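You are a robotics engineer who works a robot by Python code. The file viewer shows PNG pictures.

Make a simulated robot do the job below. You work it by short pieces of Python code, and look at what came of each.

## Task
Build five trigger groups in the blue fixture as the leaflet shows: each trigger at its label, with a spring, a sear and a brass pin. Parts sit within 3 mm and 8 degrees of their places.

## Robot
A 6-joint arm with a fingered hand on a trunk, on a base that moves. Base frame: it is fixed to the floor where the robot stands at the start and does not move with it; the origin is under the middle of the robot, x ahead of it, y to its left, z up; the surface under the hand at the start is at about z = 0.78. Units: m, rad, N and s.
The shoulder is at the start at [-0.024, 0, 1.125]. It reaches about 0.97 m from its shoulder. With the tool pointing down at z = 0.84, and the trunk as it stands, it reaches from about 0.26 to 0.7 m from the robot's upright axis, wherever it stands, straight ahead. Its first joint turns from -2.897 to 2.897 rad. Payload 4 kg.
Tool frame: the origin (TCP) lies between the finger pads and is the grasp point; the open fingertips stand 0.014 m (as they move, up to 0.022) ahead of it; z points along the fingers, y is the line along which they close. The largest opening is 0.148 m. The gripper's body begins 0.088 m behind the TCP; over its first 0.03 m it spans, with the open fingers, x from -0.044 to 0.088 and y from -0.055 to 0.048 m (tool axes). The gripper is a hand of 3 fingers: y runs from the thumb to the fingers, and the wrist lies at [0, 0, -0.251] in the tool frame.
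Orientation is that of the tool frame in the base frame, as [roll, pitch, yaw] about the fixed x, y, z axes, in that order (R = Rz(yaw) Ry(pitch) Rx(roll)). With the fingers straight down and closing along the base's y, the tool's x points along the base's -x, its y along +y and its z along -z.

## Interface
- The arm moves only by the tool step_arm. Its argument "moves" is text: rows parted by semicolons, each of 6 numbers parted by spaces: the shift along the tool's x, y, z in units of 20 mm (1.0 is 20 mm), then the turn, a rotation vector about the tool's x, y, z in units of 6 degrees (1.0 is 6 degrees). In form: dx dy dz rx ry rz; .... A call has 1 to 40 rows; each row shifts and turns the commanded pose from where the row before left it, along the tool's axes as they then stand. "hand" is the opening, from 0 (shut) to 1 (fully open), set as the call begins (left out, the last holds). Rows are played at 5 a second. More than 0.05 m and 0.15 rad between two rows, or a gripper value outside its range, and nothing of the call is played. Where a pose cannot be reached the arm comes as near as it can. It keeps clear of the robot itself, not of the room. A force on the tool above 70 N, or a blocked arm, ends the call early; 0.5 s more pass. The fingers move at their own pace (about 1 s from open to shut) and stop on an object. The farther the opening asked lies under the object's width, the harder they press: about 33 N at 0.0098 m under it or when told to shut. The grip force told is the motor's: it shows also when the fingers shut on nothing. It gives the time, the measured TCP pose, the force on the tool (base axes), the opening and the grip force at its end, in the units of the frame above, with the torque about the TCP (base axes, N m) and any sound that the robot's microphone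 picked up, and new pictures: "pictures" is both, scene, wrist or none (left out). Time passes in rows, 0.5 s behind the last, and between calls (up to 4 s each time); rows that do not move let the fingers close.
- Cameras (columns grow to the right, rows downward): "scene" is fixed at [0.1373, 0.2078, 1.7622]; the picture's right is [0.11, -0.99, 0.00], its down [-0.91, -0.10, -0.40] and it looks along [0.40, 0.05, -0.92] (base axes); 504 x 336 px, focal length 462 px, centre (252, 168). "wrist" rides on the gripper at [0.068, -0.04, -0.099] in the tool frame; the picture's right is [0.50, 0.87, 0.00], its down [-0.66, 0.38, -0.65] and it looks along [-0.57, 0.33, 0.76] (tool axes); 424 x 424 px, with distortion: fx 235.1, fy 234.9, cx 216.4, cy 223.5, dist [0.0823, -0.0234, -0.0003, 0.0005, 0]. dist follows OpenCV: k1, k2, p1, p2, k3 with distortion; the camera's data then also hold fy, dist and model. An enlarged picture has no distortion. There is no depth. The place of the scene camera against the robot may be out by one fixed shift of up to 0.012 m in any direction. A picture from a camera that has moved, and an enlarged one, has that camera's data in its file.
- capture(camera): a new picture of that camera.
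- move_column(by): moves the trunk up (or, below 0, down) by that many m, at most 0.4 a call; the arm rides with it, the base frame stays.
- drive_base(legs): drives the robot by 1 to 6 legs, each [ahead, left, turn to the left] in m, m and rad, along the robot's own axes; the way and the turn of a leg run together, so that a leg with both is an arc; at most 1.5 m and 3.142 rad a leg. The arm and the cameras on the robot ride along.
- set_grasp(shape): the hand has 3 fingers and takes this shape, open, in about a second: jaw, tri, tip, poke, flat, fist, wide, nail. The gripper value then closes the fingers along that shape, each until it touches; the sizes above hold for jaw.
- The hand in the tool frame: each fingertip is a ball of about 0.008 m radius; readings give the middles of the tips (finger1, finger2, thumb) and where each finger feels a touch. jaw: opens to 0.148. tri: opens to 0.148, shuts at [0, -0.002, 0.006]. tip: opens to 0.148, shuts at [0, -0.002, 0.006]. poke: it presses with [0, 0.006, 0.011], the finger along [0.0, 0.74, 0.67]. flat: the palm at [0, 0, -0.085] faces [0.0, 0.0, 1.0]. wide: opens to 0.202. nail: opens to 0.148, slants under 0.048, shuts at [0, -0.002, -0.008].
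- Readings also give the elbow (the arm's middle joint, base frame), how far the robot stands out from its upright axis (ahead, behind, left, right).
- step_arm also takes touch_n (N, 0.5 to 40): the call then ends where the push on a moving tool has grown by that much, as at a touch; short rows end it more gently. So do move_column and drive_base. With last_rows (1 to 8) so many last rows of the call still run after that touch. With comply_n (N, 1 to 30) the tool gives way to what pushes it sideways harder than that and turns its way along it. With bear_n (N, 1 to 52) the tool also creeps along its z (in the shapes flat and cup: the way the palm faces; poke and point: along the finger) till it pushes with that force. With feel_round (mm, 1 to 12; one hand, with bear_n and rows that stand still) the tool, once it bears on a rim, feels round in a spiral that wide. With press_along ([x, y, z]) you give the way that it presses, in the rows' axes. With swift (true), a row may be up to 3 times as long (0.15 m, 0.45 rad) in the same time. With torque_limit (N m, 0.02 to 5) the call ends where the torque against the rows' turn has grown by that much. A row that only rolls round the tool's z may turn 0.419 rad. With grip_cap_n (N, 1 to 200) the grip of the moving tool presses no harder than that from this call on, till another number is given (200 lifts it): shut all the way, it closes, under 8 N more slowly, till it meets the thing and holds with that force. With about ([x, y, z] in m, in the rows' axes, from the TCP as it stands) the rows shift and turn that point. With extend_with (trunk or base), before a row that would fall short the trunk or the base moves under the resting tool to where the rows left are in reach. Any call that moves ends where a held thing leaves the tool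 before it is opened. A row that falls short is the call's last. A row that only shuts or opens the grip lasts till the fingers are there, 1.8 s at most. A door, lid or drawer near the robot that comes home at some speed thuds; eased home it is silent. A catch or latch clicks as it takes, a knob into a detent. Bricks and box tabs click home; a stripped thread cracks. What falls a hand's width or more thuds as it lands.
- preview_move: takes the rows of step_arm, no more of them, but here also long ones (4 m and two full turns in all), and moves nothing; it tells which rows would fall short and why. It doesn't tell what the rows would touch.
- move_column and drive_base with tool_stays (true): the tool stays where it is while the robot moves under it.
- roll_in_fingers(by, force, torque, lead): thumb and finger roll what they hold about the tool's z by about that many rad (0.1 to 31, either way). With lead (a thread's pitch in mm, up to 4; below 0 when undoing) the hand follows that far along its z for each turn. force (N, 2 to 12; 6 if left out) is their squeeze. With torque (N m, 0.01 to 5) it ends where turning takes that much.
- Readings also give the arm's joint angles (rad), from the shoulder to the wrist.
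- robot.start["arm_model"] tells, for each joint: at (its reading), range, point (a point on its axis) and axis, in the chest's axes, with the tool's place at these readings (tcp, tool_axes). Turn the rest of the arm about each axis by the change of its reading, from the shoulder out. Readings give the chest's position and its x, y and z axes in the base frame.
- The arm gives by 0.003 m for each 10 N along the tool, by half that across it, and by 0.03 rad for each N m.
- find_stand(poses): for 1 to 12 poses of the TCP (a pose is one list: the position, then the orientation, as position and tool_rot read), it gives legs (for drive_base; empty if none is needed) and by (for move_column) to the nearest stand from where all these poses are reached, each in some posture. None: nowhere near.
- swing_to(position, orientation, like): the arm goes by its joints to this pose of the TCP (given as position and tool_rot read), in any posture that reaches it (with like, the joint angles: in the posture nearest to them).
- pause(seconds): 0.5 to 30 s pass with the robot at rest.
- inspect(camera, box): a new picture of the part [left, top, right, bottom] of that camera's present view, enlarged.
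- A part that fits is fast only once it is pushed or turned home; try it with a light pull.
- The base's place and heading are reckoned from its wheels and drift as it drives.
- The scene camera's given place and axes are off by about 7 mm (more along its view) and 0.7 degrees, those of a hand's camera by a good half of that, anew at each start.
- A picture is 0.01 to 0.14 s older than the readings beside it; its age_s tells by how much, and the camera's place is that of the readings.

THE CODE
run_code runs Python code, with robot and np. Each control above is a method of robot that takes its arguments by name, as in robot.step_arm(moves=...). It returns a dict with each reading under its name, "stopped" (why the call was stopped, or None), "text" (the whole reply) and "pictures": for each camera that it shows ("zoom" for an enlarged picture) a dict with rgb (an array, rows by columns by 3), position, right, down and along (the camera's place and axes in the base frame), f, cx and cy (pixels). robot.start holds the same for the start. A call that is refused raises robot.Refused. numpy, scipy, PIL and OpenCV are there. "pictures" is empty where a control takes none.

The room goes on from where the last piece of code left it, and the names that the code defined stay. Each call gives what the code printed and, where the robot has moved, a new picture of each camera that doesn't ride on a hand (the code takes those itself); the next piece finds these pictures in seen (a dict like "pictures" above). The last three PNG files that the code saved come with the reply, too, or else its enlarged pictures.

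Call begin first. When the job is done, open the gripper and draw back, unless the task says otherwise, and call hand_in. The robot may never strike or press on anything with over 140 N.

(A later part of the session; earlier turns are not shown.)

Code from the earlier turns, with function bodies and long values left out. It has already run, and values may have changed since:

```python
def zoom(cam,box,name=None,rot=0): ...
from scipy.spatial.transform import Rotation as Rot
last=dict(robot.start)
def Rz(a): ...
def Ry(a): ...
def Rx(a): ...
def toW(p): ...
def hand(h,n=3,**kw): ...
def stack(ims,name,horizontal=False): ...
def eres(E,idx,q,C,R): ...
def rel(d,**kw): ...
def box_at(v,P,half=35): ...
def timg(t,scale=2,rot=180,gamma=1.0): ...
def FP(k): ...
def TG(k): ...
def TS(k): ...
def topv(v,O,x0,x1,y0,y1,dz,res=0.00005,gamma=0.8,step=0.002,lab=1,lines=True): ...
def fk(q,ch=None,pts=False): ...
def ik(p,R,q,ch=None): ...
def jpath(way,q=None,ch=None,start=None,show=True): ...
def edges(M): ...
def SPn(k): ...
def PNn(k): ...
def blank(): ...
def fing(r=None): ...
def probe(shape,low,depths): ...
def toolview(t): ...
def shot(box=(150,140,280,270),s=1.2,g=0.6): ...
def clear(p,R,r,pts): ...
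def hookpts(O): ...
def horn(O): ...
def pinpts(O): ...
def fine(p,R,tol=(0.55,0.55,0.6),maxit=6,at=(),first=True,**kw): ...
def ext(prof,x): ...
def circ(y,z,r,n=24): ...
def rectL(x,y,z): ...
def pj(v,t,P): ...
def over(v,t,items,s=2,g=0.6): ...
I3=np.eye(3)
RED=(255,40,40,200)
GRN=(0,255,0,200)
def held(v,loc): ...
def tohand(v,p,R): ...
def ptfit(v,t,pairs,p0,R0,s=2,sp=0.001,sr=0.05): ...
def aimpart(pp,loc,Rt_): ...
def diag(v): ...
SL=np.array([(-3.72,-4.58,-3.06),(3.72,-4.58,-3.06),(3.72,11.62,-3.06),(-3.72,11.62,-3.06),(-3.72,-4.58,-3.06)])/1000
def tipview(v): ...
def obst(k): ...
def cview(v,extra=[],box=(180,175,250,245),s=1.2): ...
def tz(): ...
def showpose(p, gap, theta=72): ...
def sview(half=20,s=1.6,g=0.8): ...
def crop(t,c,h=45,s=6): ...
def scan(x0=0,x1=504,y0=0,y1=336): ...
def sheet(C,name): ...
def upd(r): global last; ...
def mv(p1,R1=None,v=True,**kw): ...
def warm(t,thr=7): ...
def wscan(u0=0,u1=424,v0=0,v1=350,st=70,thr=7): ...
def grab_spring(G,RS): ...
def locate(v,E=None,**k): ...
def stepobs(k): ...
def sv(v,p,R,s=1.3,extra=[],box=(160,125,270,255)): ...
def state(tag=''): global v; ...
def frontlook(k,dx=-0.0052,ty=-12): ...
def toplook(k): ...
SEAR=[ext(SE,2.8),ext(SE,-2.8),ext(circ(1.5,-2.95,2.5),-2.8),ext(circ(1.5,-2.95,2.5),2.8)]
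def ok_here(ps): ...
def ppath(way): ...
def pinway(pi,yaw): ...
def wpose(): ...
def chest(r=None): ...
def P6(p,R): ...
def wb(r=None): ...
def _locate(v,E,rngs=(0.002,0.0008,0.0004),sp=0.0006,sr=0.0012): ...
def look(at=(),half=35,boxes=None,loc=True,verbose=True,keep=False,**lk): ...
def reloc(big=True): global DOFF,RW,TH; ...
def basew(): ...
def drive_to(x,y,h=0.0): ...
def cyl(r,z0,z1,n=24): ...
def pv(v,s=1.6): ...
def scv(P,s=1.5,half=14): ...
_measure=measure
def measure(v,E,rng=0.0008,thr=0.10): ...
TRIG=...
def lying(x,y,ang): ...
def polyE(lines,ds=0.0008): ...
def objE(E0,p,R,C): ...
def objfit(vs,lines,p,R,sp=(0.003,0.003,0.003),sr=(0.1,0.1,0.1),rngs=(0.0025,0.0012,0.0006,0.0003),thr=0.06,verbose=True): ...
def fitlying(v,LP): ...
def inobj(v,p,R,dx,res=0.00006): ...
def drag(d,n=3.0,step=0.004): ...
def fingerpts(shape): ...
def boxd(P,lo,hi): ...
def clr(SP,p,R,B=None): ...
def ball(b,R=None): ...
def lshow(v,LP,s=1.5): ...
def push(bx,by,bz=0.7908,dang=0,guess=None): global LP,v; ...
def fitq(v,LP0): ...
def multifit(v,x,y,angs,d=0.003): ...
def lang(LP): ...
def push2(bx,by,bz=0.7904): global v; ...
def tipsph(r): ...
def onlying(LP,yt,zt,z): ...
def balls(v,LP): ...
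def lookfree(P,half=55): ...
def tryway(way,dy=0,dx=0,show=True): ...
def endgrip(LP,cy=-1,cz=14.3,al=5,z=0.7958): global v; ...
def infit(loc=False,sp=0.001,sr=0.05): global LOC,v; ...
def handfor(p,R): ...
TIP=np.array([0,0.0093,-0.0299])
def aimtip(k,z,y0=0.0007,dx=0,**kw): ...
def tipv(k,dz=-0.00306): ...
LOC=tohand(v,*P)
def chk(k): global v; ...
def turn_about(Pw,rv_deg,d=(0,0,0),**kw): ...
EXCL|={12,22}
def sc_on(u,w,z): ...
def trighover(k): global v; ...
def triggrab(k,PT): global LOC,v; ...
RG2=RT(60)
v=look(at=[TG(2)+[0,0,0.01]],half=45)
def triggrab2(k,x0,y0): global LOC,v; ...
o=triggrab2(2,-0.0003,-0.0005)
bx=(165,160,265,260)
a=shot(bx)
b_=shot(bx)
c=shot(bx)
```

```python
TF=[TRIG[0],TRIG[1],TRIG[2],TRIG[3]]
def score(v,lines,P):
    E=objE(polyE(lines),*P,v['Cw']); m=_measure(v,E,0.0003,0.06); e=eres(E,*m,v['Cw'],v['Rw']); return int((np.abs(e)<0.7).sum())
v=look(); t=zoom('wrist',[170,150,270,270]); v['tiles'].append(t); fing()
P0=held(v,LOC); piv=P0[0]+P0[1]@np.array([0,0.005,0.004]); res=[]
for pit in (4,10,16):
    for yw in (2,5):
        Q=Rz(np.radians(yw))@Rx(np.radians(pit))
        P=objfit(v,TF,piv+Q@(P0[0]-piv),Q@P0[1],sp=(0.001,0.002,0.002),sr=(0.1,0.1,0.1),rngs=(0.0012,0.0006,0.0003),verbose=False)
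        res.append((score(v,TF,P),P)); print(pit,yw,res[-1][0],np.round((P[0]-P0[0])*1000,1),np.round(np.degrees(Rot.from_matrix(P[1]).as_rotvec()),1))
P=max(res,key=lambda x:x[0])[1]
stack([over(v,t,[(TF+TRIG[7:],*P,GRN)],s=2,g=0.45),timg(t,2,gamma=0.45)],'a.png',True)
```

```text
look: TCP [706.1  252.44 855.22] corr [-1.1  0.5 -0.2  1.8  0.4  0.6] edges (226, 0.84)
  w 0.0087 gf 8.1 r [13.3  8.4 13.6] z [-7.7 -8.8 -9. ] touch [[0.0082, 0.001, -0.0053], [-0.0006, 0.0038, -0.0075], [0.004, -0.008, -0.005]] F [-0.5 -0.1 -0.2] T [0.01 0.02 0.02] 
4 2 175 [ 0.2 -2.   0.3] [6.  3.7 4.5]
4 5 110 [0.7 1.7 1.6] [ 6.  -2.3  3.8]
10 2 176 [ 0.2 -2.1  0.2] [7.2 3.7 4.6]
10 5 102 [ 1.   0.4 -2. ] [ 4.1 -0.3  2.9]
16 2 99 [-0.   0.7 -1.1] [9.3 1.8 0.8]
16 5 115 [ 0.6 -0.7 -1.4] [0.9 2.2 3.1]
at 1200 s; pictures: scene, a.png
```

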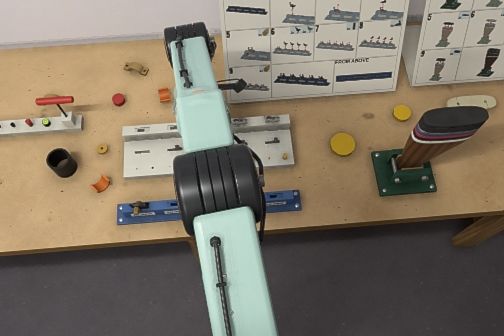

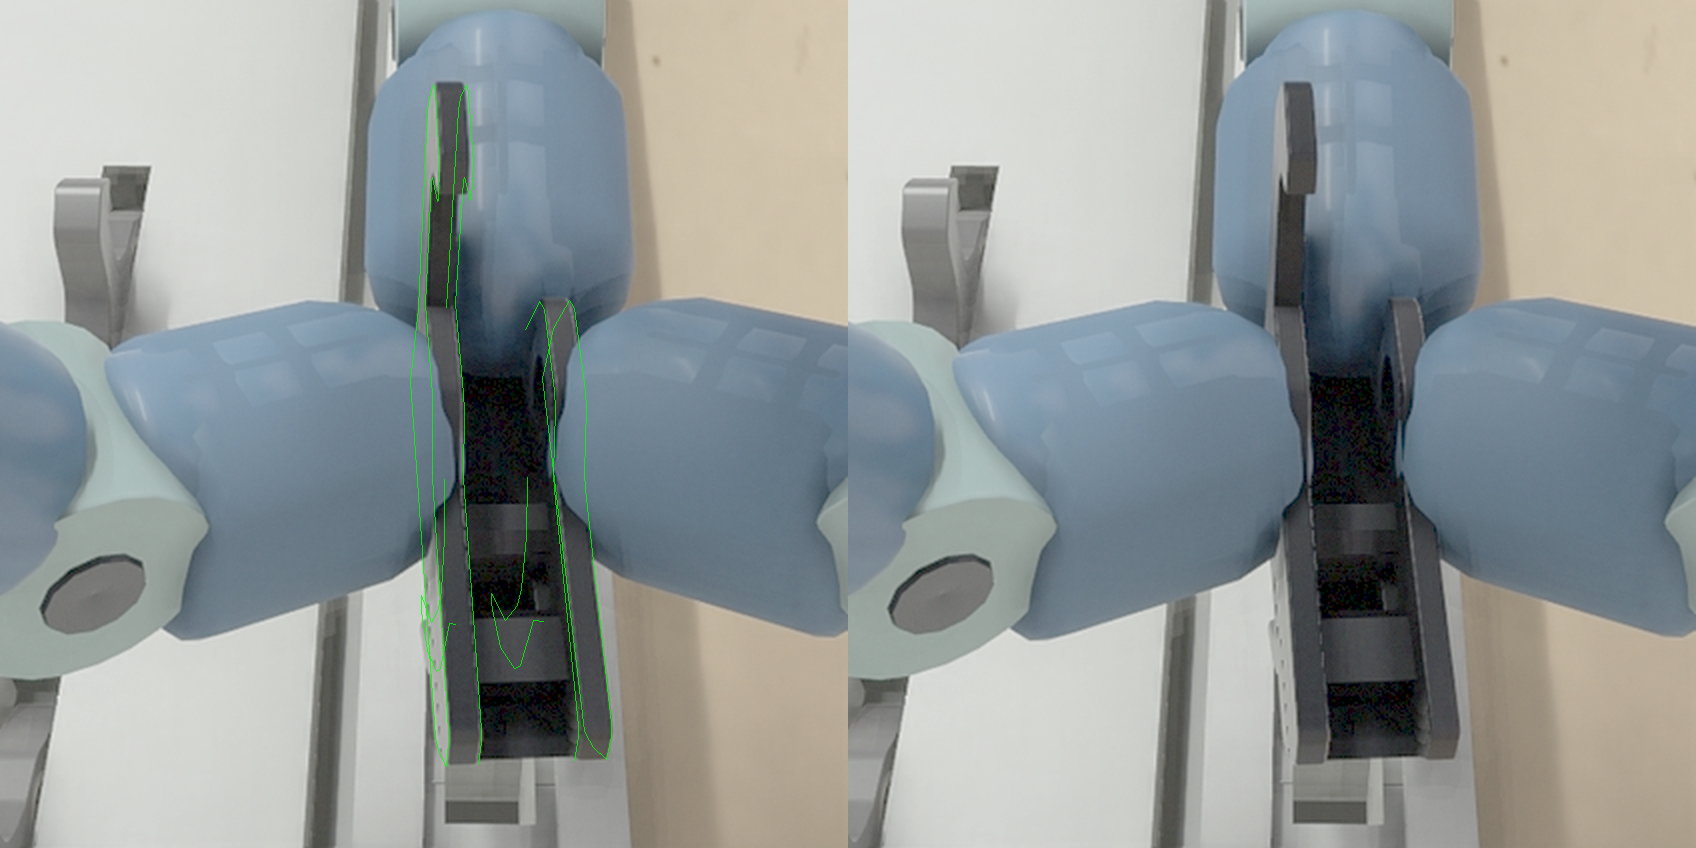

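```python
LOC=tohand(v,*P)
def infitB(k,sp=(0.0007,0.001,0.001),sr=0.03):
    global v,LOC
    v=look(verbose=False); t=zoom('wrist',[170,150,270,270]); v['tiles'].append(t)
    P=objfit(v,TF,*held(v,LOC),sp=sp,sr=(sr,)*3,rngs=(0.0008,0.0005,0.0003)); LOC=tohand(v,*P); tp=P[0]+P[1]@TIP
    print('origin',np.round((P[0]-FP(k))*1000,2),'tip',np.round((tp-FP(k))*1000,2),'rot',np.round(np.degrees(Rot.from_matrix(P[1]).as_rotvec()),1),'F',np.round(toW(last['mean force']),1),v['q'])
    return over(v,t,[(TF+TRIG[7:],*P,RED),([SL,rectL(0,0,0.0056,0.0172,0) if False else SL],FP(k),I3,GRN)],s=1.6,g=0.45)
rel([0,0,20],step=0.005,v=False)
ph,Rh=handfor(FP(3)+[0,-0.0015,0.050],I3)
mv(ph,Rh,step=0.015,astep=0.03,v=False); fing()
mv(ph+[0,0,-0.017],Rh,step=0.005,v=False)
a=infitB(3); stack([a,timg(zoom('wrist',[0,0,424,424]),1.6,gamma=0.7)],'a.png',True)
```

```text
w 0.0093 gf 8.1 r [13.3  8.9 13.6] z [ -7.7 -10.9  -9. ] touch [[0.0087, 0.0005, -0.0037], [-0.0014, 0.0035, -0.0103], [0.0036, -0.0083, -0.0045]] F [-0.2  0.4 -0.2] T [-0.   -0.02  0.02] 
fit shift [-0.01 -0.33 -0.4 ] turn [-0.4 -0.2 -0. ] n 251 / 394 inl 0.71
origin [ 0.59 -1.5  32.77] tip [0.61 7.5  2.78] rot [-0.6 -0.1  0.1] F [-0.5 -0.5 -0.5] (404, 0.86)
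at 1206 s; pictures: scene, a.png
```

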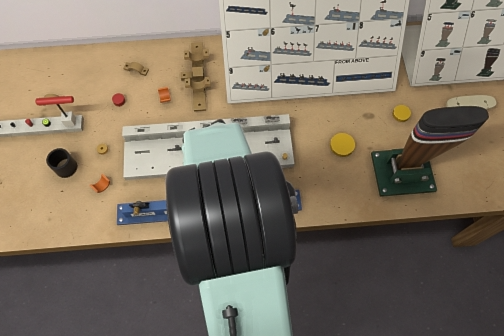

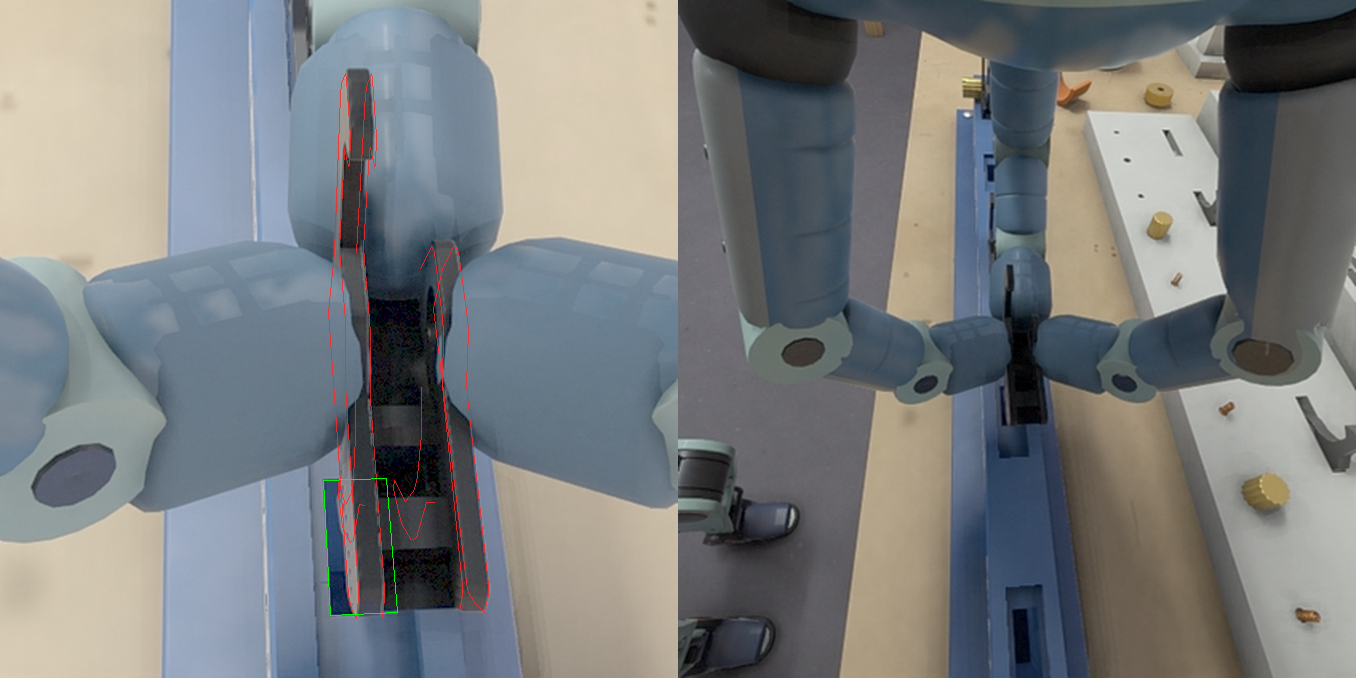

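```python
def where(k,tag=''):
    global v
    v=look(verbose=False); P=held(v,LOC); tp=(P[0]+P[1]@TIP-FP(k))*1000; o=(P[0]-FP(k))*1000
    print(tag,'origin',np.round(o,2),'tip',np.round(tp,2),'F',np.round(toW(last['mean force']),1),'gf',last['gripper_force']); return o,tp
def enter(k,y0=-1.3,xt=0.0):
    o,tp=where(k)
    for i in range(6):
        d=np.array([xt-tp[0],y0-o[1],-1.2-tp[2]])
        if abs(d[0])<0.4 and abs(d[1])<1.0 and abs(d[2])<1.0: break
        rel(d*[0.9,0.8,0.9],step=0.002,touch_n=2.5,v=False); o,tp=where(k,'hover')
    r=rel([0,0,-5],step=0.001,touch_n=2.5,v=False); o,tp=where(k,'in?'); print(r['stopped'])
    return r
r=enter(3)
stack([infitB(3)],'a.png')
```

```text
origin [ 0.58 -1.5  32.77] tip [0.6  7.5  2.78] F [ 0.1  0.5 -0.5] gf 8.2
hover origin [-0.44 -1.41 28.34] tip [-0.42  7.58 -1.66] F [-0.1  0.3 -0.3] gf 8.2
hover origin [-0.41 -1.41 28.36] tip [-0.39  7.59 -1.63] F [-0.   0.1 -0.4] gf 8.3
in? origin [ 0.52 -0.41 23.25] tip [ 0.53  8.59 -6.74] F [-0.2 -0.2 -0.1] gf 8.0
None
fit shift [-0.06  0.16 -0.69] turn [ 0.2  0.3 -1.4] n 254 / 394 inl 0.67
origin [ 0.46 -0.25 22.56] tip [ 0.54  8.85 -7.4 ] rot [-0.4  0.2 -1.2] F [ 0.2 -0.1 -0.4] (364, 0.88)
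at 1211 s; pictures: scene, a.png
```

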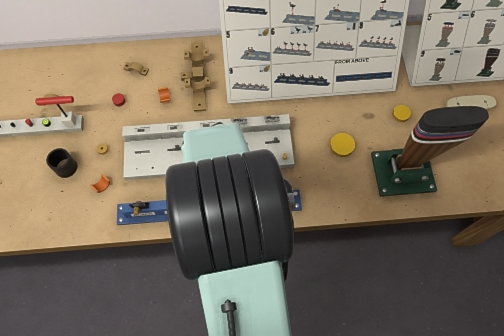

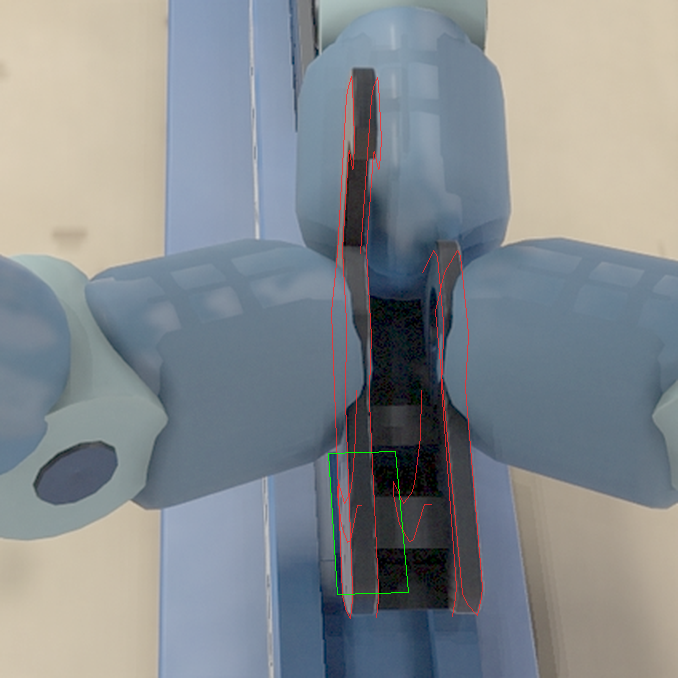

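```python
def seat(k,y0=0.2):
    o,tp=where(k)
    r=rel([-o[0]*0.7,y0-o[1],4.8-o[2]],step=0.003,touch_n=3,v=False); o,tp=where(k,'rim'); print(r['stopped'])
    for i in range(3):
        if abs(o[0])<0.45 and abs(o[1]-y0)<0.6: break
        rel([-o[0]*0.8,(y0-o[1])*0.8,(4.5-o[2])*0.5],step=0.002,touch_n=3,v=False); o,tp=where(k,'rim')
    r=rel([0,0,0.3-o[2]],step=0.001,touch_n=2.5,v=False); o,tp=where(k,'seat'); print(r['stopped']); fing()
seat(3)
stack([infitB(3)],'a.png')
```

```text
origin [ 0.47 -0.26 22.57] tip [ 0.54  8.85 -7.39] F [ 0.1  0.  -0.2] gf 7.8
rim origin [0.01 0.09 5.52] tip [  0.1    9.19 -24.44] F [0.1 0.1 0. ] gf 8.0
None
seat origin [0.21 0.33 0.18] tip [  0.3    9.42 -29.78] F [-0.4 -0.2 -0.1] gf 8.0
None
  w 0.0089 gf 8.0 r [13.3  8.4 13.6] z [-7.7 -9.4 -9. ] touch [[0.0083, 0.001, -0.0037], [-0.0017, 0.0043, -0.0114], [0.0044, -0.0083, -0.005]] F [-0.4 -0.2 -0.1] T [-0.03 -0.04 -0.04] 
fit shift [ 0.1  -1.03 -0.29] turn [-1.8 -0.   0.1] n 253 / 394 inl 0.57
origin [ 0.33 -0.7  -0.03] tip [  0.42   7.45 -30.27] rot [-2.2  0.1 -1.1] F [-0.9  0.1 -0.3] (227, 0.9)
at 1217 s; pictures: scene, a.png
```

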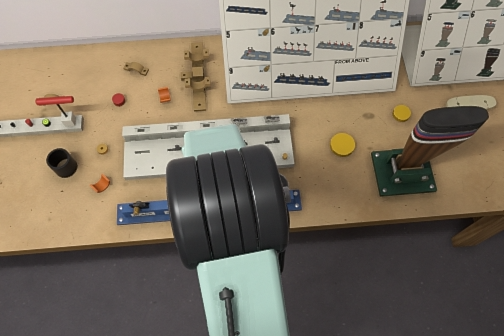

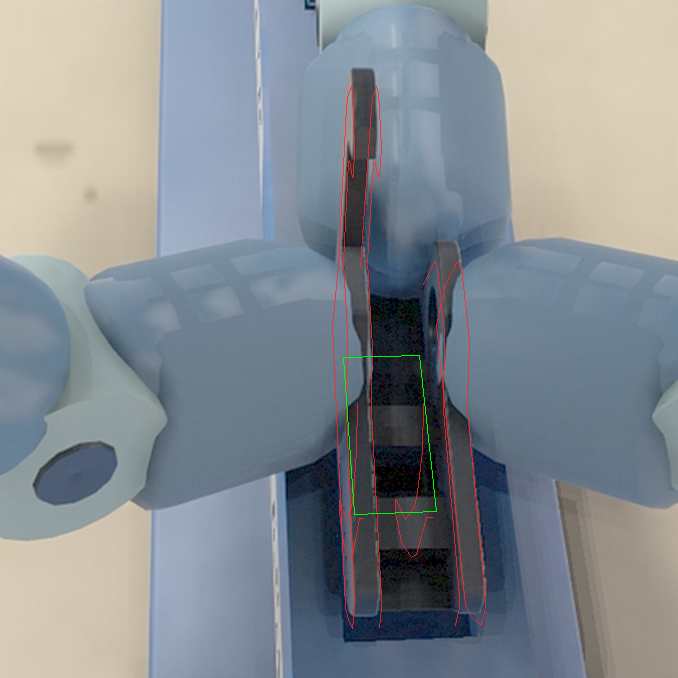

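```python
def trigleave(k):
    global v,EXCL
    hand(0.12,n=3); hand(0.17,n=3); fing(); EXCL|={10+k,20+k}
    r=rel([0,0,36],step=0.004,touch_n=2.5,v=False); print(r['stopped'])
    v=look(at=[FP(k)+[0,0,0.01]],half=45)
    P=objfit(v,[TRIG[0][1:-1],TRIG[2][1:-1],TRIG[3],TRIG[1]],FP(k),I3,sp=(0.0005,0.001,0.0002),sr=(0.01,0.02,0.02))
    print('offset',np.round((P[0]-FP(k))*1000,2))
    return over(v,v['tiles'][-1],[(TRIG[:4],*P,GRN)],s=1.4,g=0.5)
a=trigleave(3)
def trighover2(k):
    global v
    G=TG(k)+[0,0.0105,0.0]
    p=wpose()[0]; mv([p[0],p[1],0.885],RG2,v=False); mv(G+[0,0,0.065],RG2,v=False); mv(G+[0,0,0.034],RG2,v=False)
    v=look(at=[TG(k)+[0,0,0.01]],half=45)
    P=objfit(v,[TRIG[0][1:-1],TRIG[2][1:-1],TRIG[3],TRIG[1]],TG(k),I3,sp=(0.0005,0.001,0.0002),sr=(0.01,0.02,0.02))
    print('offset',np.round((P[0]-TG(k))*1000,2))
    return P,over(v,v['tiles'][-1],[(TRIG[:4],*P,GRN)],s=1.4,g=0.7)
PT,b_=trighover2(3); print(np.round(last['joint angles'],2))
stack([a,b_,timg(zoom('wrist',[0,0,424,424]),1.4,gamma=0.7)],'a.png',True)
```

```text
w 0.0252 gf 0.1 r [21.  19.8 19.4] z [-7.7 -8.8 -8.2] touch [None, [-0.0368, 0.0223, -0.0088], None] F [ 0.2 -5.2  4.8] T [ 0.5  -0.02  0.  ] 
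None
look: TCP [515.87 188.46 860.95] corr [ 1.3  0.1 -0.  -0.3  0.6  2. ] edges (383, 0.96)
fit shift [ 0.54 -1.01 -0.03] turn [-0.  -0.9 -0.4] n 210 / 302 inl 0.64
offset [ 0.54 -1.01 -0.03]
look: TCP [704.53 177.1  851.96] corr [ 0.4  0.8  0.8 -1.3  0.1  0.2] edges (318, 0.93)
fit shift [ 0.06 -0.81 -0.01] turn [-0.2 -0.3 -0.3] n 279 / 302 inl 0.69
offset [ 0.06 -0.81 -0.01]
[-0.02  1.03  0.    0.92 -0.    1.06 -2.6 ]
at 1226 s; pictures: scene, a.png
```

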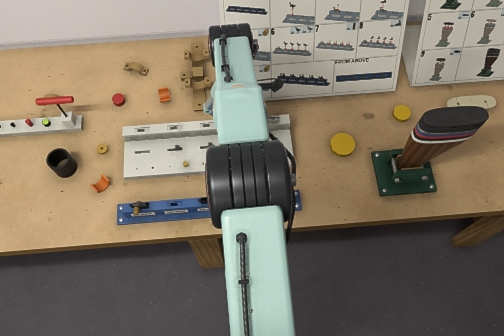

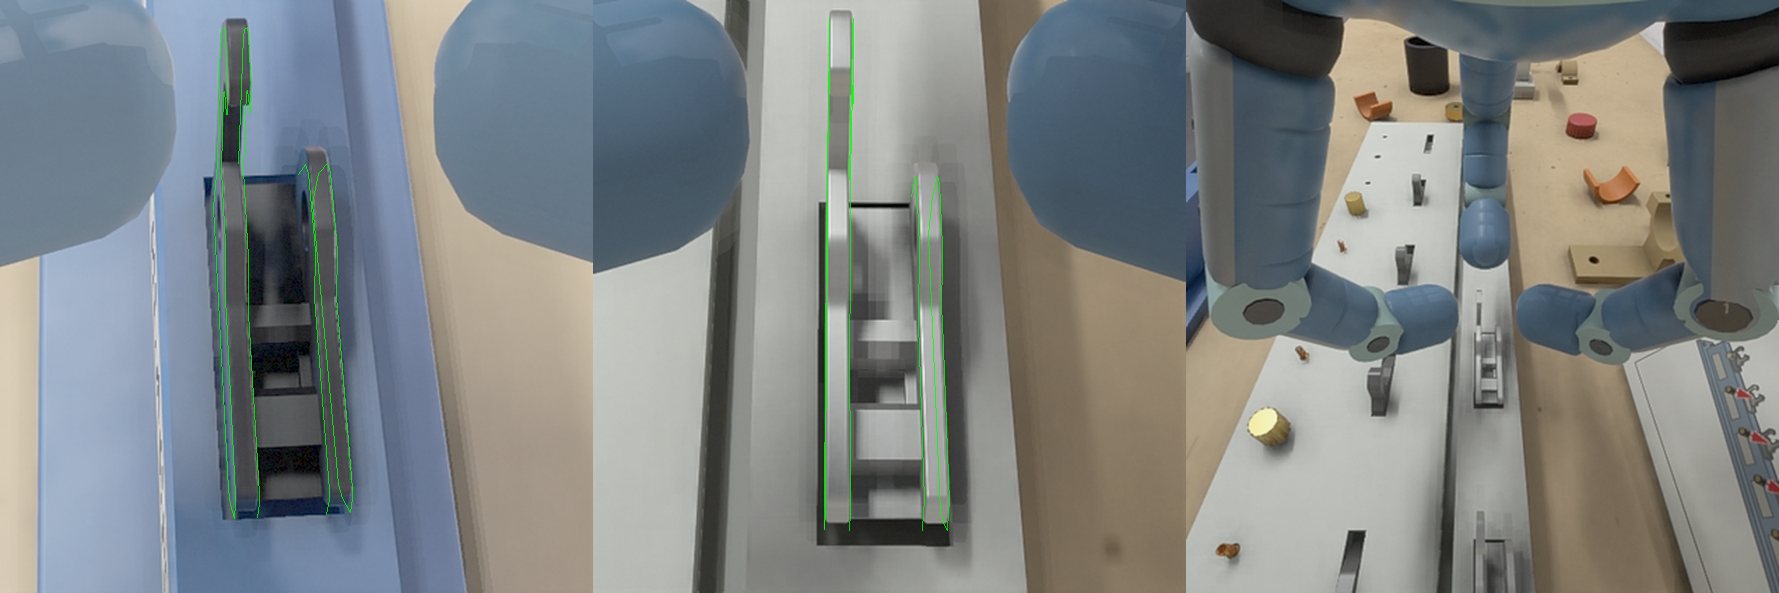

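```python
def triggrab2(k,x0,y0,cy=0.0118):
    global v,LOC
    G=TG(k)+[x0,y0+cy,0.0003]
    v=fine(G+[0,0,0.031],RG2,tol=(0.7,0.7,1))
    r=mv(G+[0,0,0.003],RG2,step=0.004,touch_n=2.5,v=False)
    if r['stopped']: print(r['stopped']); fing(); raise RuntimeError('touch')
    v=fine(G+[0,0,0.0003],RG2,tol=(0.55,0.7,0.6),touch_n=2.5); fing()
    hand(0.0,n=6,grip_cap_n=8); fing()
    v=look(at=[TG(k)+[0,0,0.01]],half=45); LOC=tohand(v,TG(k)+[x0,y0,0],I3)
    print('TCP-part',np.round((v['pt']-TG(k)-[x0,y0,0])*1000,2),'balls',balls(v,held(v,LOC)).tolist())
    return over(v,v['tiles'][-1],[(TRIG[:4],*held(v,LOC),GRN)],s=1.2,g=0.7)
o=triggrab2(3,0,0)
a=shot(bx,g=0.9); rel([0,0,18],step=0.003,touch_n=3,v=False); fing(); rel([0,0,16],step=0.003,touch_n=3,v=False); fing(); b_=shot(bx,g=0.9)
upd(robot.pause(seconds=8)); fing(); c=shot(bx,g=0.9)
stack([a,b_,c],'a.png',True)
```

```text
err [1.46 0.16 0.15] [ 1.  -4.1 -1.6] 326 F [0.3 0.  0.3]
  err [0.4  0.23 0.26] [ 0.8 -4.7 -1.6] 317 F [0.2 0.3 0.3]
  err [-0.24 -0.32 -0.05] [ 1.  -4.6 -1.7] 258 F [0.2 0.2 0.3]
  w 0.0257 gf 0.0 r [21.  20.5 19.4] z [-7.7 -7.8 -8.2] touch None F [0.2 0.2 0.3] T [0.01 0.01 0.03] 
  w 0.0088 gf 8.2 r [11.3  9.7 13.9] z [-8.3 -9.  -8. ] touch [[0.0081, 0.0012, -0.0018], [-0.0039, 0.0022, -0.0044], [0.004, -0.0087, -0.0017]] F [-0.1 -0.3  0.3] T [-0.02  0.    0.01] 
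look: TCP [706.31 178.73 818.78] corr [ 0.2  1.7  0.2 -0.4  0.6  0.5] edges (229, 0.9)
TCP-part [-0.29 11.44  0.64] balls [[-12.0, 5.5, 9.0], [0.6, 21.1, 9.6], [11.5, 4.1, 8.7]]
t 1235.2 pW [707.9 175.8 825.8] F [-1.  -1.   0.9] gf 8.1 stopped in row 4: the force on the tool changed by as much a
  w 0.0092 gf 8.1 r [13.1  8.9 13.9] z [-7.4 -9.3 -8. ] touch [[0.009, 0.0, -0.0011], [-0.0012, 0.0036, -0.0099], [0.0041, -0.0094, -0.0027]] F [-1.  -1.   0.9] T [-0.03 -0.    0.01] stopped in row 4: the force on the tool changed by as much as was asked; the commanded pose now lies on the row's line, as far along as the tool got
  w 0.0091 gf 5.6 r [12.3 10.8 13.9] z [-8.6 -7.8 -8. ] touch [[0.0093, 0.0001, -0.0009], [-0.0017, 0.0042, -0.0099], [0.0035, -0.0093, -0.0037]] F [-0.6 -1.2 -0.5] T [0.01 0.02 0.02] 
  w 0.0095 gf 5.5 r [12.3 10.9 13.9] z [-8.6 -8.  -8. ] touch [[0.0087, -0.0003, -0.0003], [-0.0026, 0.0036, -0.0103], [0.0039, -0.0091, -0.0047]] F [-0.8 -0.3 -0.1] T [-0.02  0.05  0.04]
at 1245 s; pictures: scene, a.png
```

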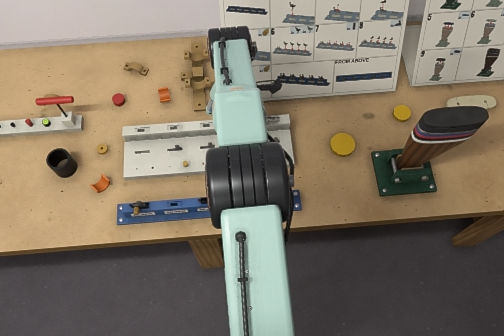

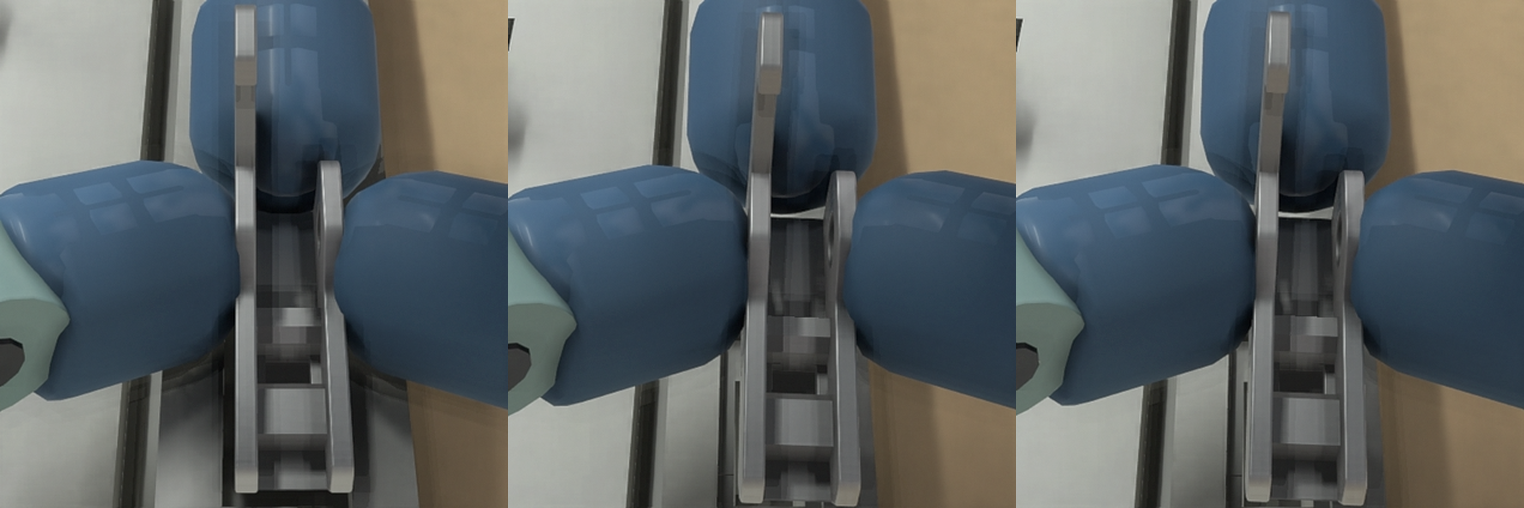

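```python
v=look(); d=(TG(3)+[0,0.0118,0]-v['pt'])*1000
rel([d[0],d[1],13],step=0.002,v=False); fing()
upd(robot.pause(seconds=4))
def multiB(pits=(2,7,12),yws=(-4,0,4),rolls=(0,4)):
    global v,LOC
    v=look(); t=zoom('wrist',[170,150,270,270]); v['tiles'].append(t); fing()
    P0=held(v,LOC); piv=P0[0]+P0[1]@np.array([0,0.005,0.004]); res=[]
    for pit in pits:
      for ro in rolls:
        for yw in yws:
            Q=Rz(np.radians(yw))@Ry(np.radians(ro))@Rx(np.radians(pit))
            P=objfit(v,TF,piv+Q@(P0[0]-piv)+[0,-0.001,0],Q@P0[1],sp=(0.001,0.002,0.002),sr=(0.1,0.1,0.1),rngs=(0.0012,0.0006,0.0003),verbose=False)
            res.append((score(v,TF,P),P))
    res.sort(key=lambda x:-x[0])
    for n,P in res[:5]: print(n,np.round((P[0]-P0[0])*1000,1),np.round(np.degrees(Rot.from_matrix(P[1]).as_rotvec()),1))
    P=res[0][1]
    stack([over(v,t,[(TF+TRIG[7:],*P,RED)],s=2,g=0.8),timg(t,2,gamma=0.8)],'a.png',True); return P
P=multiB()
```

```text
look: TCP [707.98 179.11 840.9 ] corr [-0.1  0.9  0.1  1.4  0.1  0.7] edges (277, 0.95)
  w 0.009 gf 6.8 r [12.2  9.1 14.4] z [-8.4 -9.1 -8.7] touch [[0.0077, -0.0006, -0.0019], [-0.0008, 0.0037, -0.0028], [0.0044, -0.0103, -0.0029]] F [-0.5 -0.9  0. ] T [ 0.02  0.04 -0.03] 
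look: TCP [706.26 179.52 853.92] corr [ 0.   1.1  0.1  0.  -0.6  1.2] edges (267, 0.91)
  w 0.0083 gf 8.2 r [11.1  7.9 14.2] z [-7.7 -9.  -7.4] touch [[0.007, 0.0005, -0.0044], [-0.0002, 0.0037, -0.0032], [0.0032, -0.0085, -0.0068]] F [-0.  -0.3 -0.3] T [ 0.04 -0.03 -0.01] 
123 [-0.1  1.8 -2. ] [19.9  0.9 -1.7]
112 [-0.2 -3.5  2.5] [8.2 4.6 0.7]
112 [-0.2 -3.2  2.7] [11.8  4.7  1.2]
111 [ 0.4 -3.6  1.9] [ 7.6  1.2 -0.3]
110 [-0.1 -1.6 -1.5] [10.5  1.1 -1.4]
at 1252 s; pictures: scene, a.png
```

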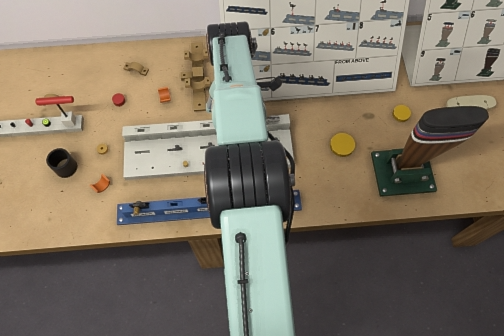

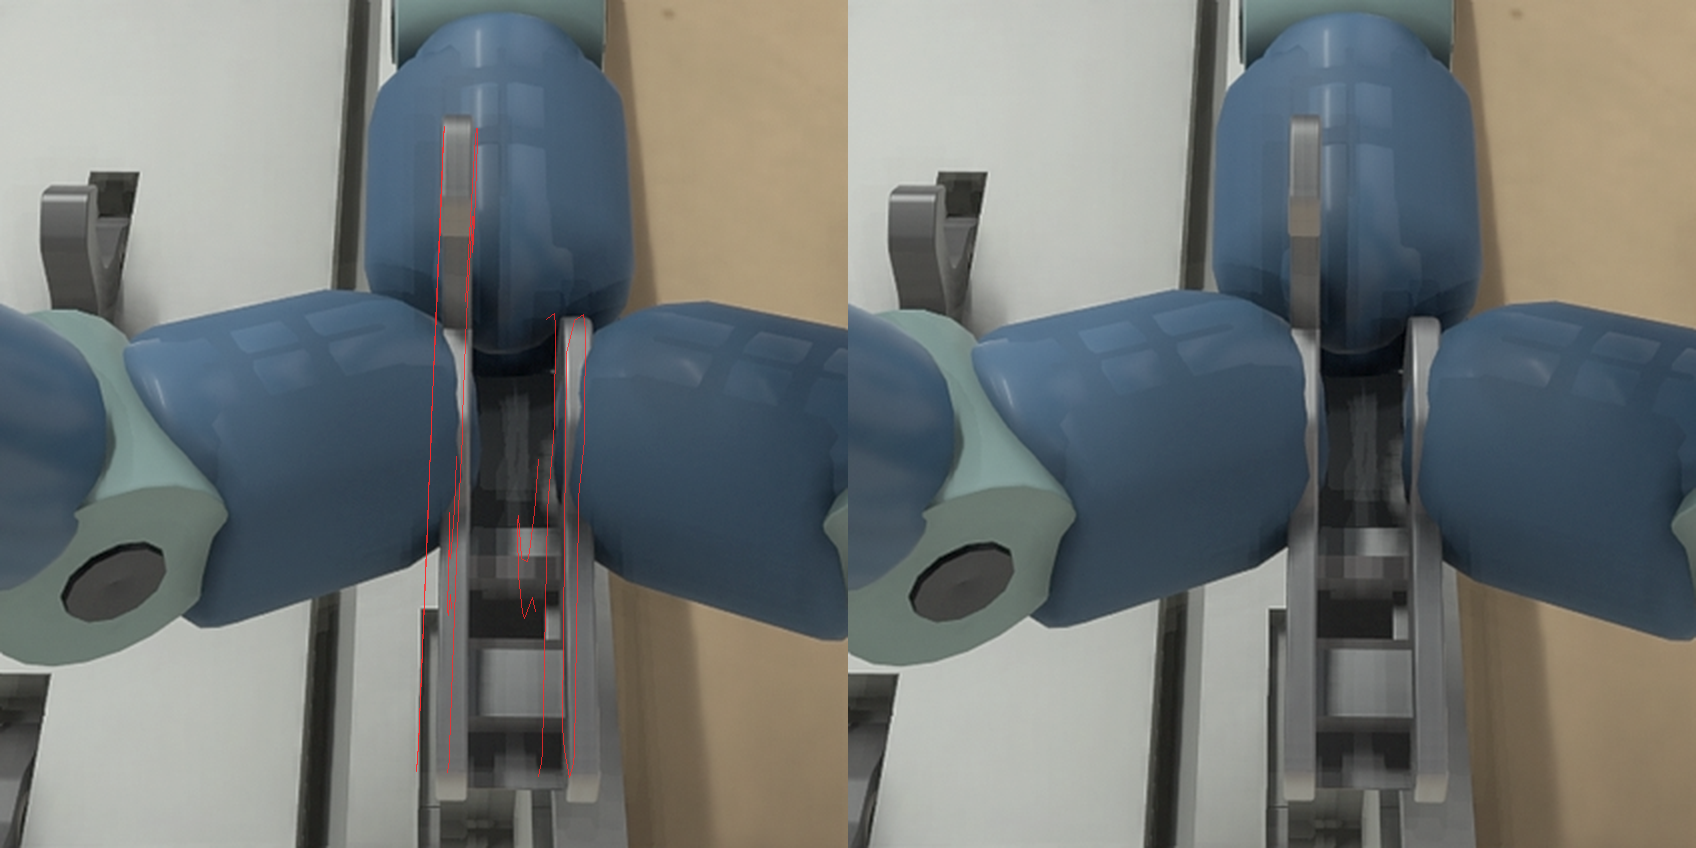

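```python
t=v['tiles'][-1]
pairs=[((-4.15,19.6,27.5),(457.5,116)),((-4.15,12.45,24.55),(456,236)),((-4.15,13.0,12.3),(456,329)),((4.15,13.5,11.5),(578,317)),((-4.15,-16.9,3.5),(452,801)),((4.15,-16.9,3.5),(583.5,803))]
P0=held(v,LOC)
P=ptfit(v,t,pairs,*P0,s=2,sp=0.003,sr=0.2)
print(np.round(np.degrees(Rot.from_matrix(P[1]).as_rotvec()),1),balls(v,P).tolist())
stack([over(v,t,[(TF+TRIG[7:],*P,RED)],s=2,g=0.8)],'a.png',True)
```

```text
shift [ 0.92 -2.4   1.11] turn deg [13.5 -0.9 -0.3] res 3.2
[13.5 -0.9 -0.3] [[-10.6, 9.4, 5.3], [-1.1, 23.1, 3.2], [10.9, 8.0, 5.1]]
at 1252 s; pictures: a.png
```

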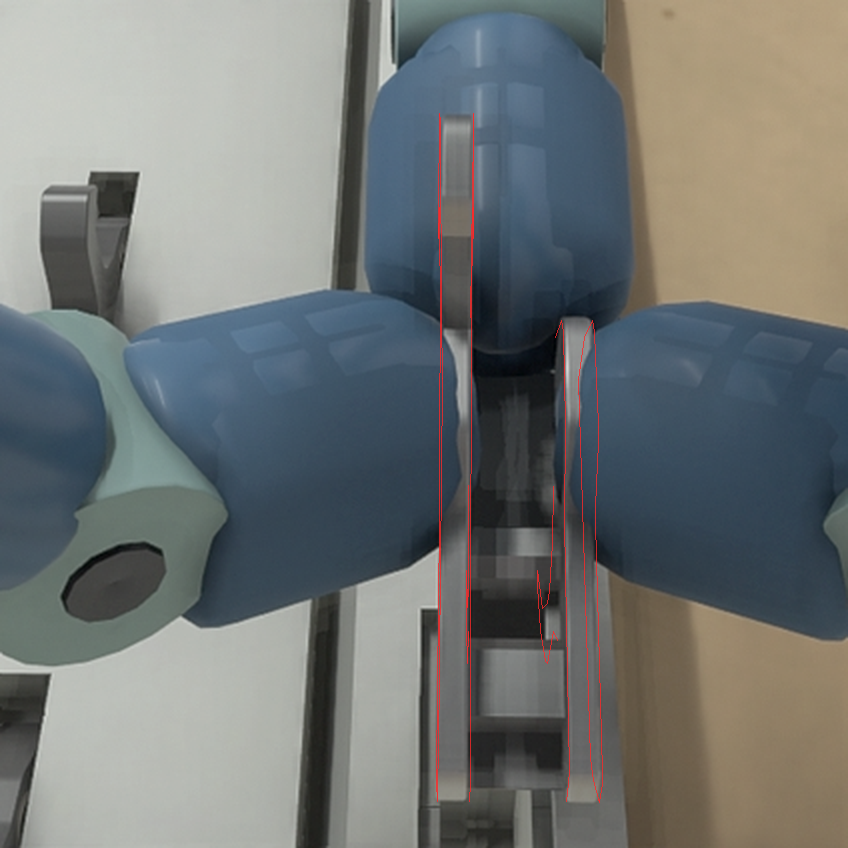

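```python
LOC=tohand(v,*P)
def dense(lines,d=0.0015):
    out=[]
    for L in lines:
        for a,b in zip(L[:-1],L[1:]):
            n=max(1,int(np.linalg.norm(b-a)/d)); out+=[a+(b-a)*s for s in np.arange(n+1)/n]
    return np.array(out)
TPTS=dense([TRIG[0],TRIG[2]]); SPTS=dense(SEAR[:2])+[0,0.0078,0.00935]
PPTS=np.array([[x,0.0094+0.006*np.cos(a),0.00635+0.006*np.sin(a)] for x in (-0.006,-0.012,-0.0185) for a in np.arange(0,6.28,0.6)])
def toppts(k): return np.array([[FP(k)[0]+x,FP(k)[1]+y,FP(k)[2]] for x in np.arange(-0.01,0.0101,0.002) for y in np.arange(-0.04,0.07,0.002)])
for k,nb in ((1,np.r_[TPTS,SPTS,PPTS]+FP(0)),(4,TPTS+FP(3))):
  for pit in (0,6,13):
    for z in (3,6,10):
        Q=Rx(np.radians(pit)); piv=np.array([0,0.0094,0.0063])
        ph,Rh=handfor(FP(k)+[0,0,z/1000]+piv-Q@piv,Q)
        print(k,'pitch',pit,'z',z,'top',clear(ph,Rh,[11,8,14],toppts(k)).min(),'neigh shut',clear(ph,Rh,[11,8,14],nb).min(),'open',clear(ph,Rh,20,nb).min())
blank()
```

```text
1 pitch 0 z 3 top -2.5 neigh shut -2.5 open -7.7
1 pitch 0 z 6 top 0.4 neigh shut -0.1 open -7.7
1 pitch 0 z 10 top 4.4 neigh shut 3.1 open -6.2
1 pitch 6 z 3 top -1.1 neigh shut 3.2 open -6.0
1 pitch 6 z 6 top 1.7 neigh shut 5.4 open -3.9
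1 pitch 6 z 10 top 5.7 neigh shut 8.3 open -1.0
1 pitch 13 z 3 top 0.4 neigh shut 7.6 open -0.1
1 pitch 13 z 6 top 3.3 neigh shut 10.0 open 2.1
1 pitch 13 z 10 top 7.3 neigh shut 13.2 open 3.6
4 pitch 0 z 3 top -2.5 neigh shut 2.8 open -6.2
4 pitch 0 z 6 top 0.4 neigh shut 3.7 open -5.6
4 pitch 0 z 10 top 4.4 neigh shut 5.7 open -2.1
4 pitch 6 z 3 top -1.1 neigh shut 3.8 open -4.1
4 pitch 6 z 6 top 1.7 neigh shut 5.8 open -1.6
4 pitch 6 z 10 top 5.7 neigh shut 9.1 open 2.2
4 pitch 13 z 3 top 0.4 neigh shut 7.6 open 0.8
4 pitch 13 z 6 top 3.3 neigh shut 10.0 open 3.6
4 pitch 13 z 10 top 7.3 neigh shut 13.2 open 7.3
at 1252 s; pictures: z.png
```

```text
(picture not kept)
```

```python
rel([0,0,20],step=0.005,v=False)
Q=Rx(np.radians(5))
ph,Rh=handfor(FP(4)+[0,-0.0045,0.050],Q)
mv(ph,Rh,step=0.015,astep=0.03,v=False); fing()
mv(ph+[0,0,-0.018],Rh,step=0.005,v=False)
def showB(k,g=0.7):
    t=zoom('wrist',[170,150,270,270]); v['tiles'].append(t)
    return over(v,t,[(TF+TRIG[7:],*held(v,LOC),RED),([SL],FP(k),I3,GRN)],s=2,g=g)
where(4); fing(); stack([showB(4),timg(v['tiles'][-1],2,gamma=0.7)],'a.png',True)
```

```text
w 0.0083 gf 7.9 r [11.1  7.9 13.5] z [-7.7 -9.  -8.6] touch [[0.0078, 0.0002, -0.0055], [-0.0005, 0.0033, -0.0026], [0.0033, -0.0089, -0.006]] F [0.7 0.1 0.2] T [ 0.   -0.03  0.01] 
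 origin [ 0.41 -4.62 31.51] tip [0.32 7.34 2.57] F [ 0.   0.4 -0.5] gf 7.6
  w 0.0083 gf 7.6 r [11.1  7.9 13.5] z [-7.7 -9.  -8.6] touch [[0.0073, 0.0005, -0.0051], [-0.0016, 0.0027, -0.0038], [0.0031, -0.0086, -0.0069]] F [ 0.   0.4 -0.5] T [-0.01  0.03  0.02]
at 1259 s; pictures: scene, a.png
```

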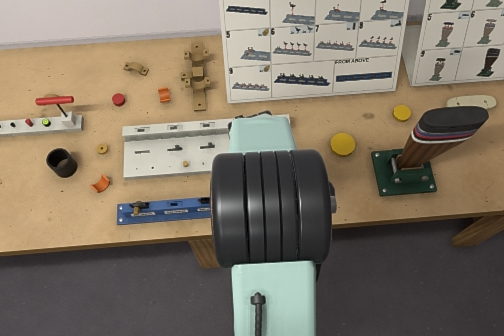

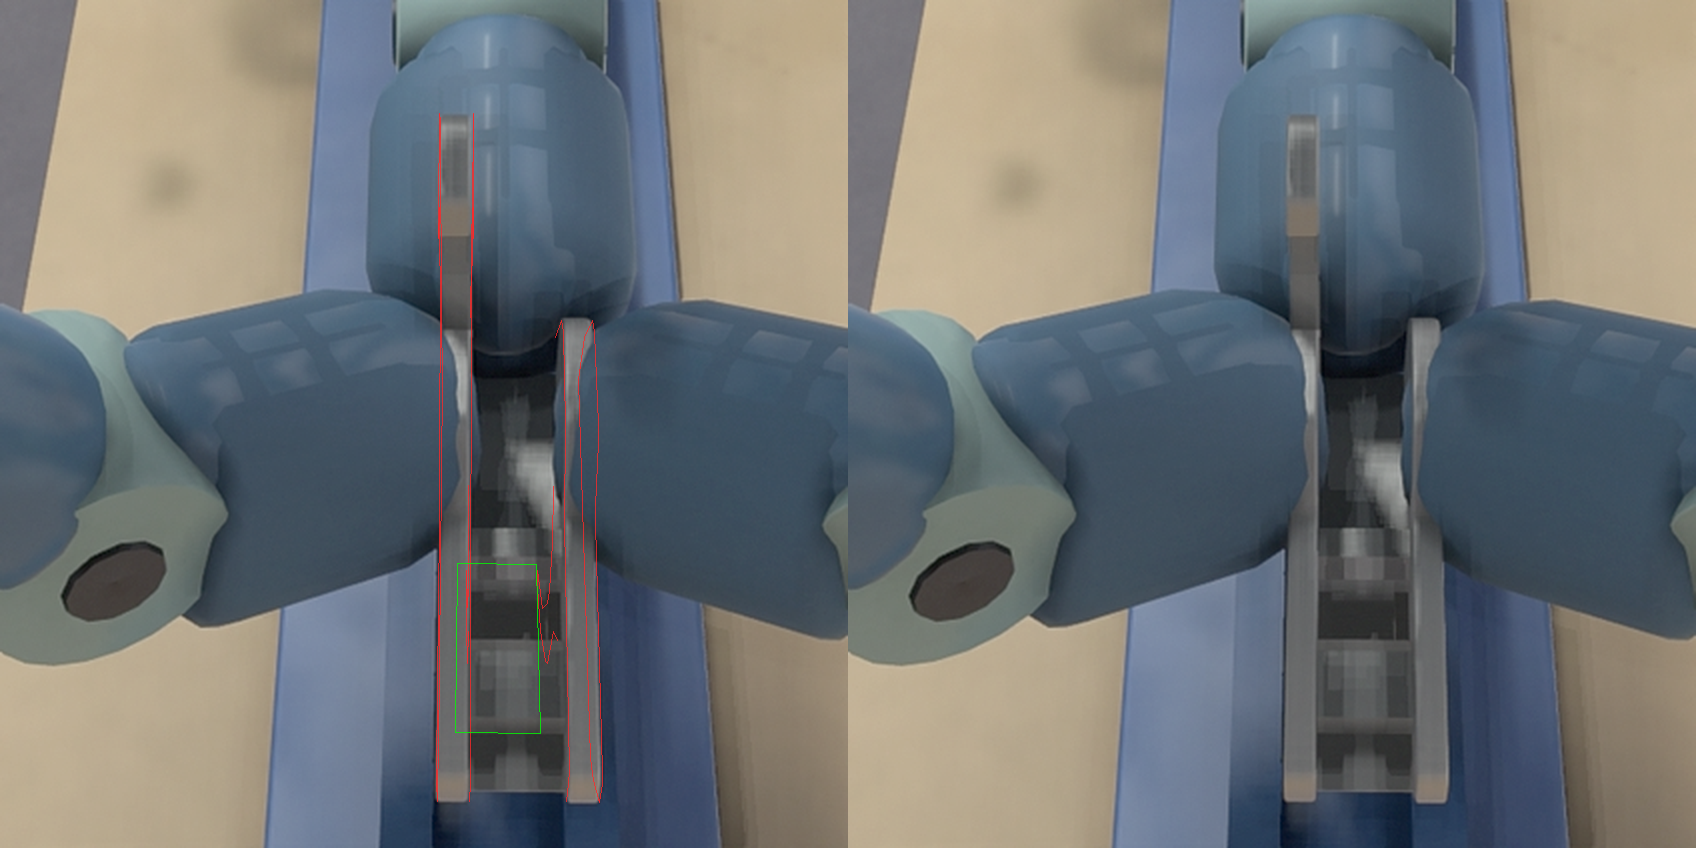

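```python
r=enter(4,y0=-4.3)
stack([showB(4)],'a.png')
```

```text
origin [ 0.4  -4.64 31.58] tip [0.31 7.32 2.64] F [-0.2  0.  -0.7] gf 8.2
t 1260.4 pW [515.  111.5 850.3] F [0.3 0.3 0.8] gf 8.0 stopped in row 2: the force on the tool changed by as much a
hover origin [ 0.5  -4.56 28.53] tip [ 0.39  7.39 -0.41] F [-0.  -0.   0.4] gf 7.6
t 1262.1 pW [514.5 111.6 850.5] F [ 0.6 -0.2  1.5] gf 7.6 stopped in row 4: the force on the tool changed by as much a
in? origin [-0.04 -4.44 28.74] tip [-0.16  7.52 -0.2 ] F [-0.4  0.2  1.8] gf 6.0
stopped in row 4: the force on the tool changed by as much as was asked; the commanded pose now lies on the row's line, as far along as the tool got
at 1263 s; pictures: scene, a.png
```

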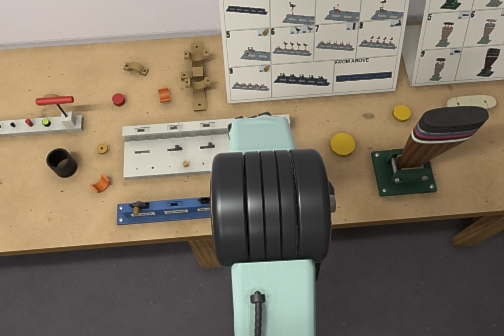

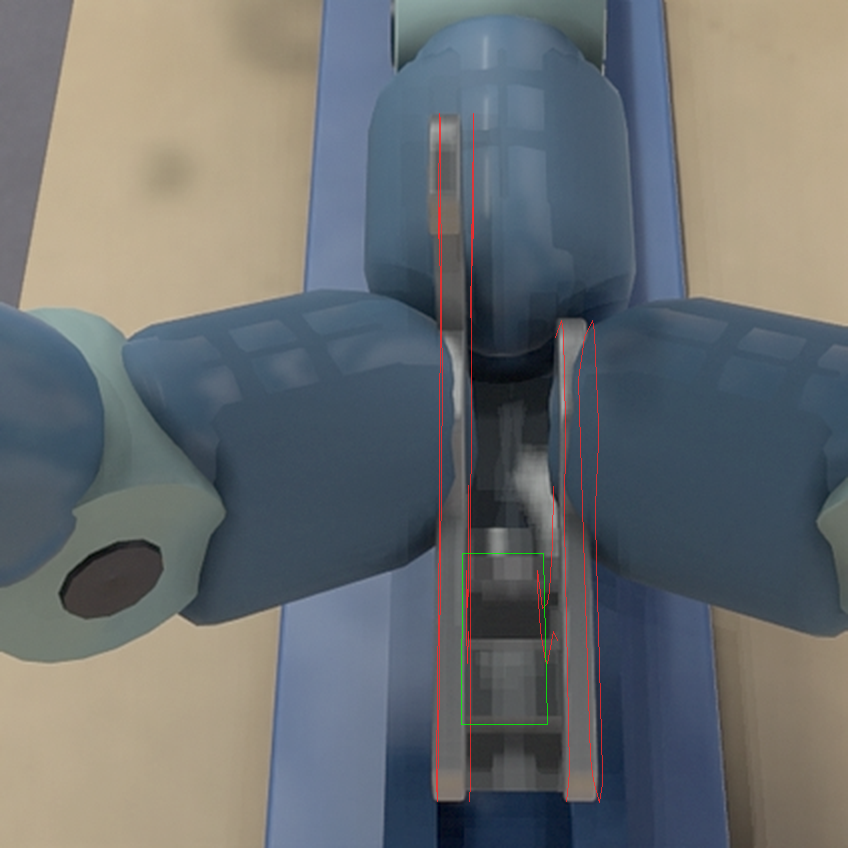

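```python
P=held(v,LOC); d=P[0]-v['Cw']; d/=-d[2]; LOC=tohand(v,P[0]+d*0.0025,P[1])
rel([-0.9,-1.5,2.0],step=0.001,v=False); where(4); fing()
stack([showB(4)],'a.png')
```

```text
origin [-1.12 -5.29 29.17] tip [-1.23  6.67  0.23] F [ 0.2 -0.3 -0.1] gf 5.4
  w 0.0078 gf 5.4 r [12.   8.2 12.7] z [-7.8 -8.4 -9.5] touch [[0.0067, 0.0009, -0.0041], [-0.0027, 0.0017, -0.0081], [0.0028, -0.0082, -0.0045]] F [ 0.2 -0.3 -0.1] T [0.04 0.01 0.01]
at 1264 s; pictures: scene, a.png
```

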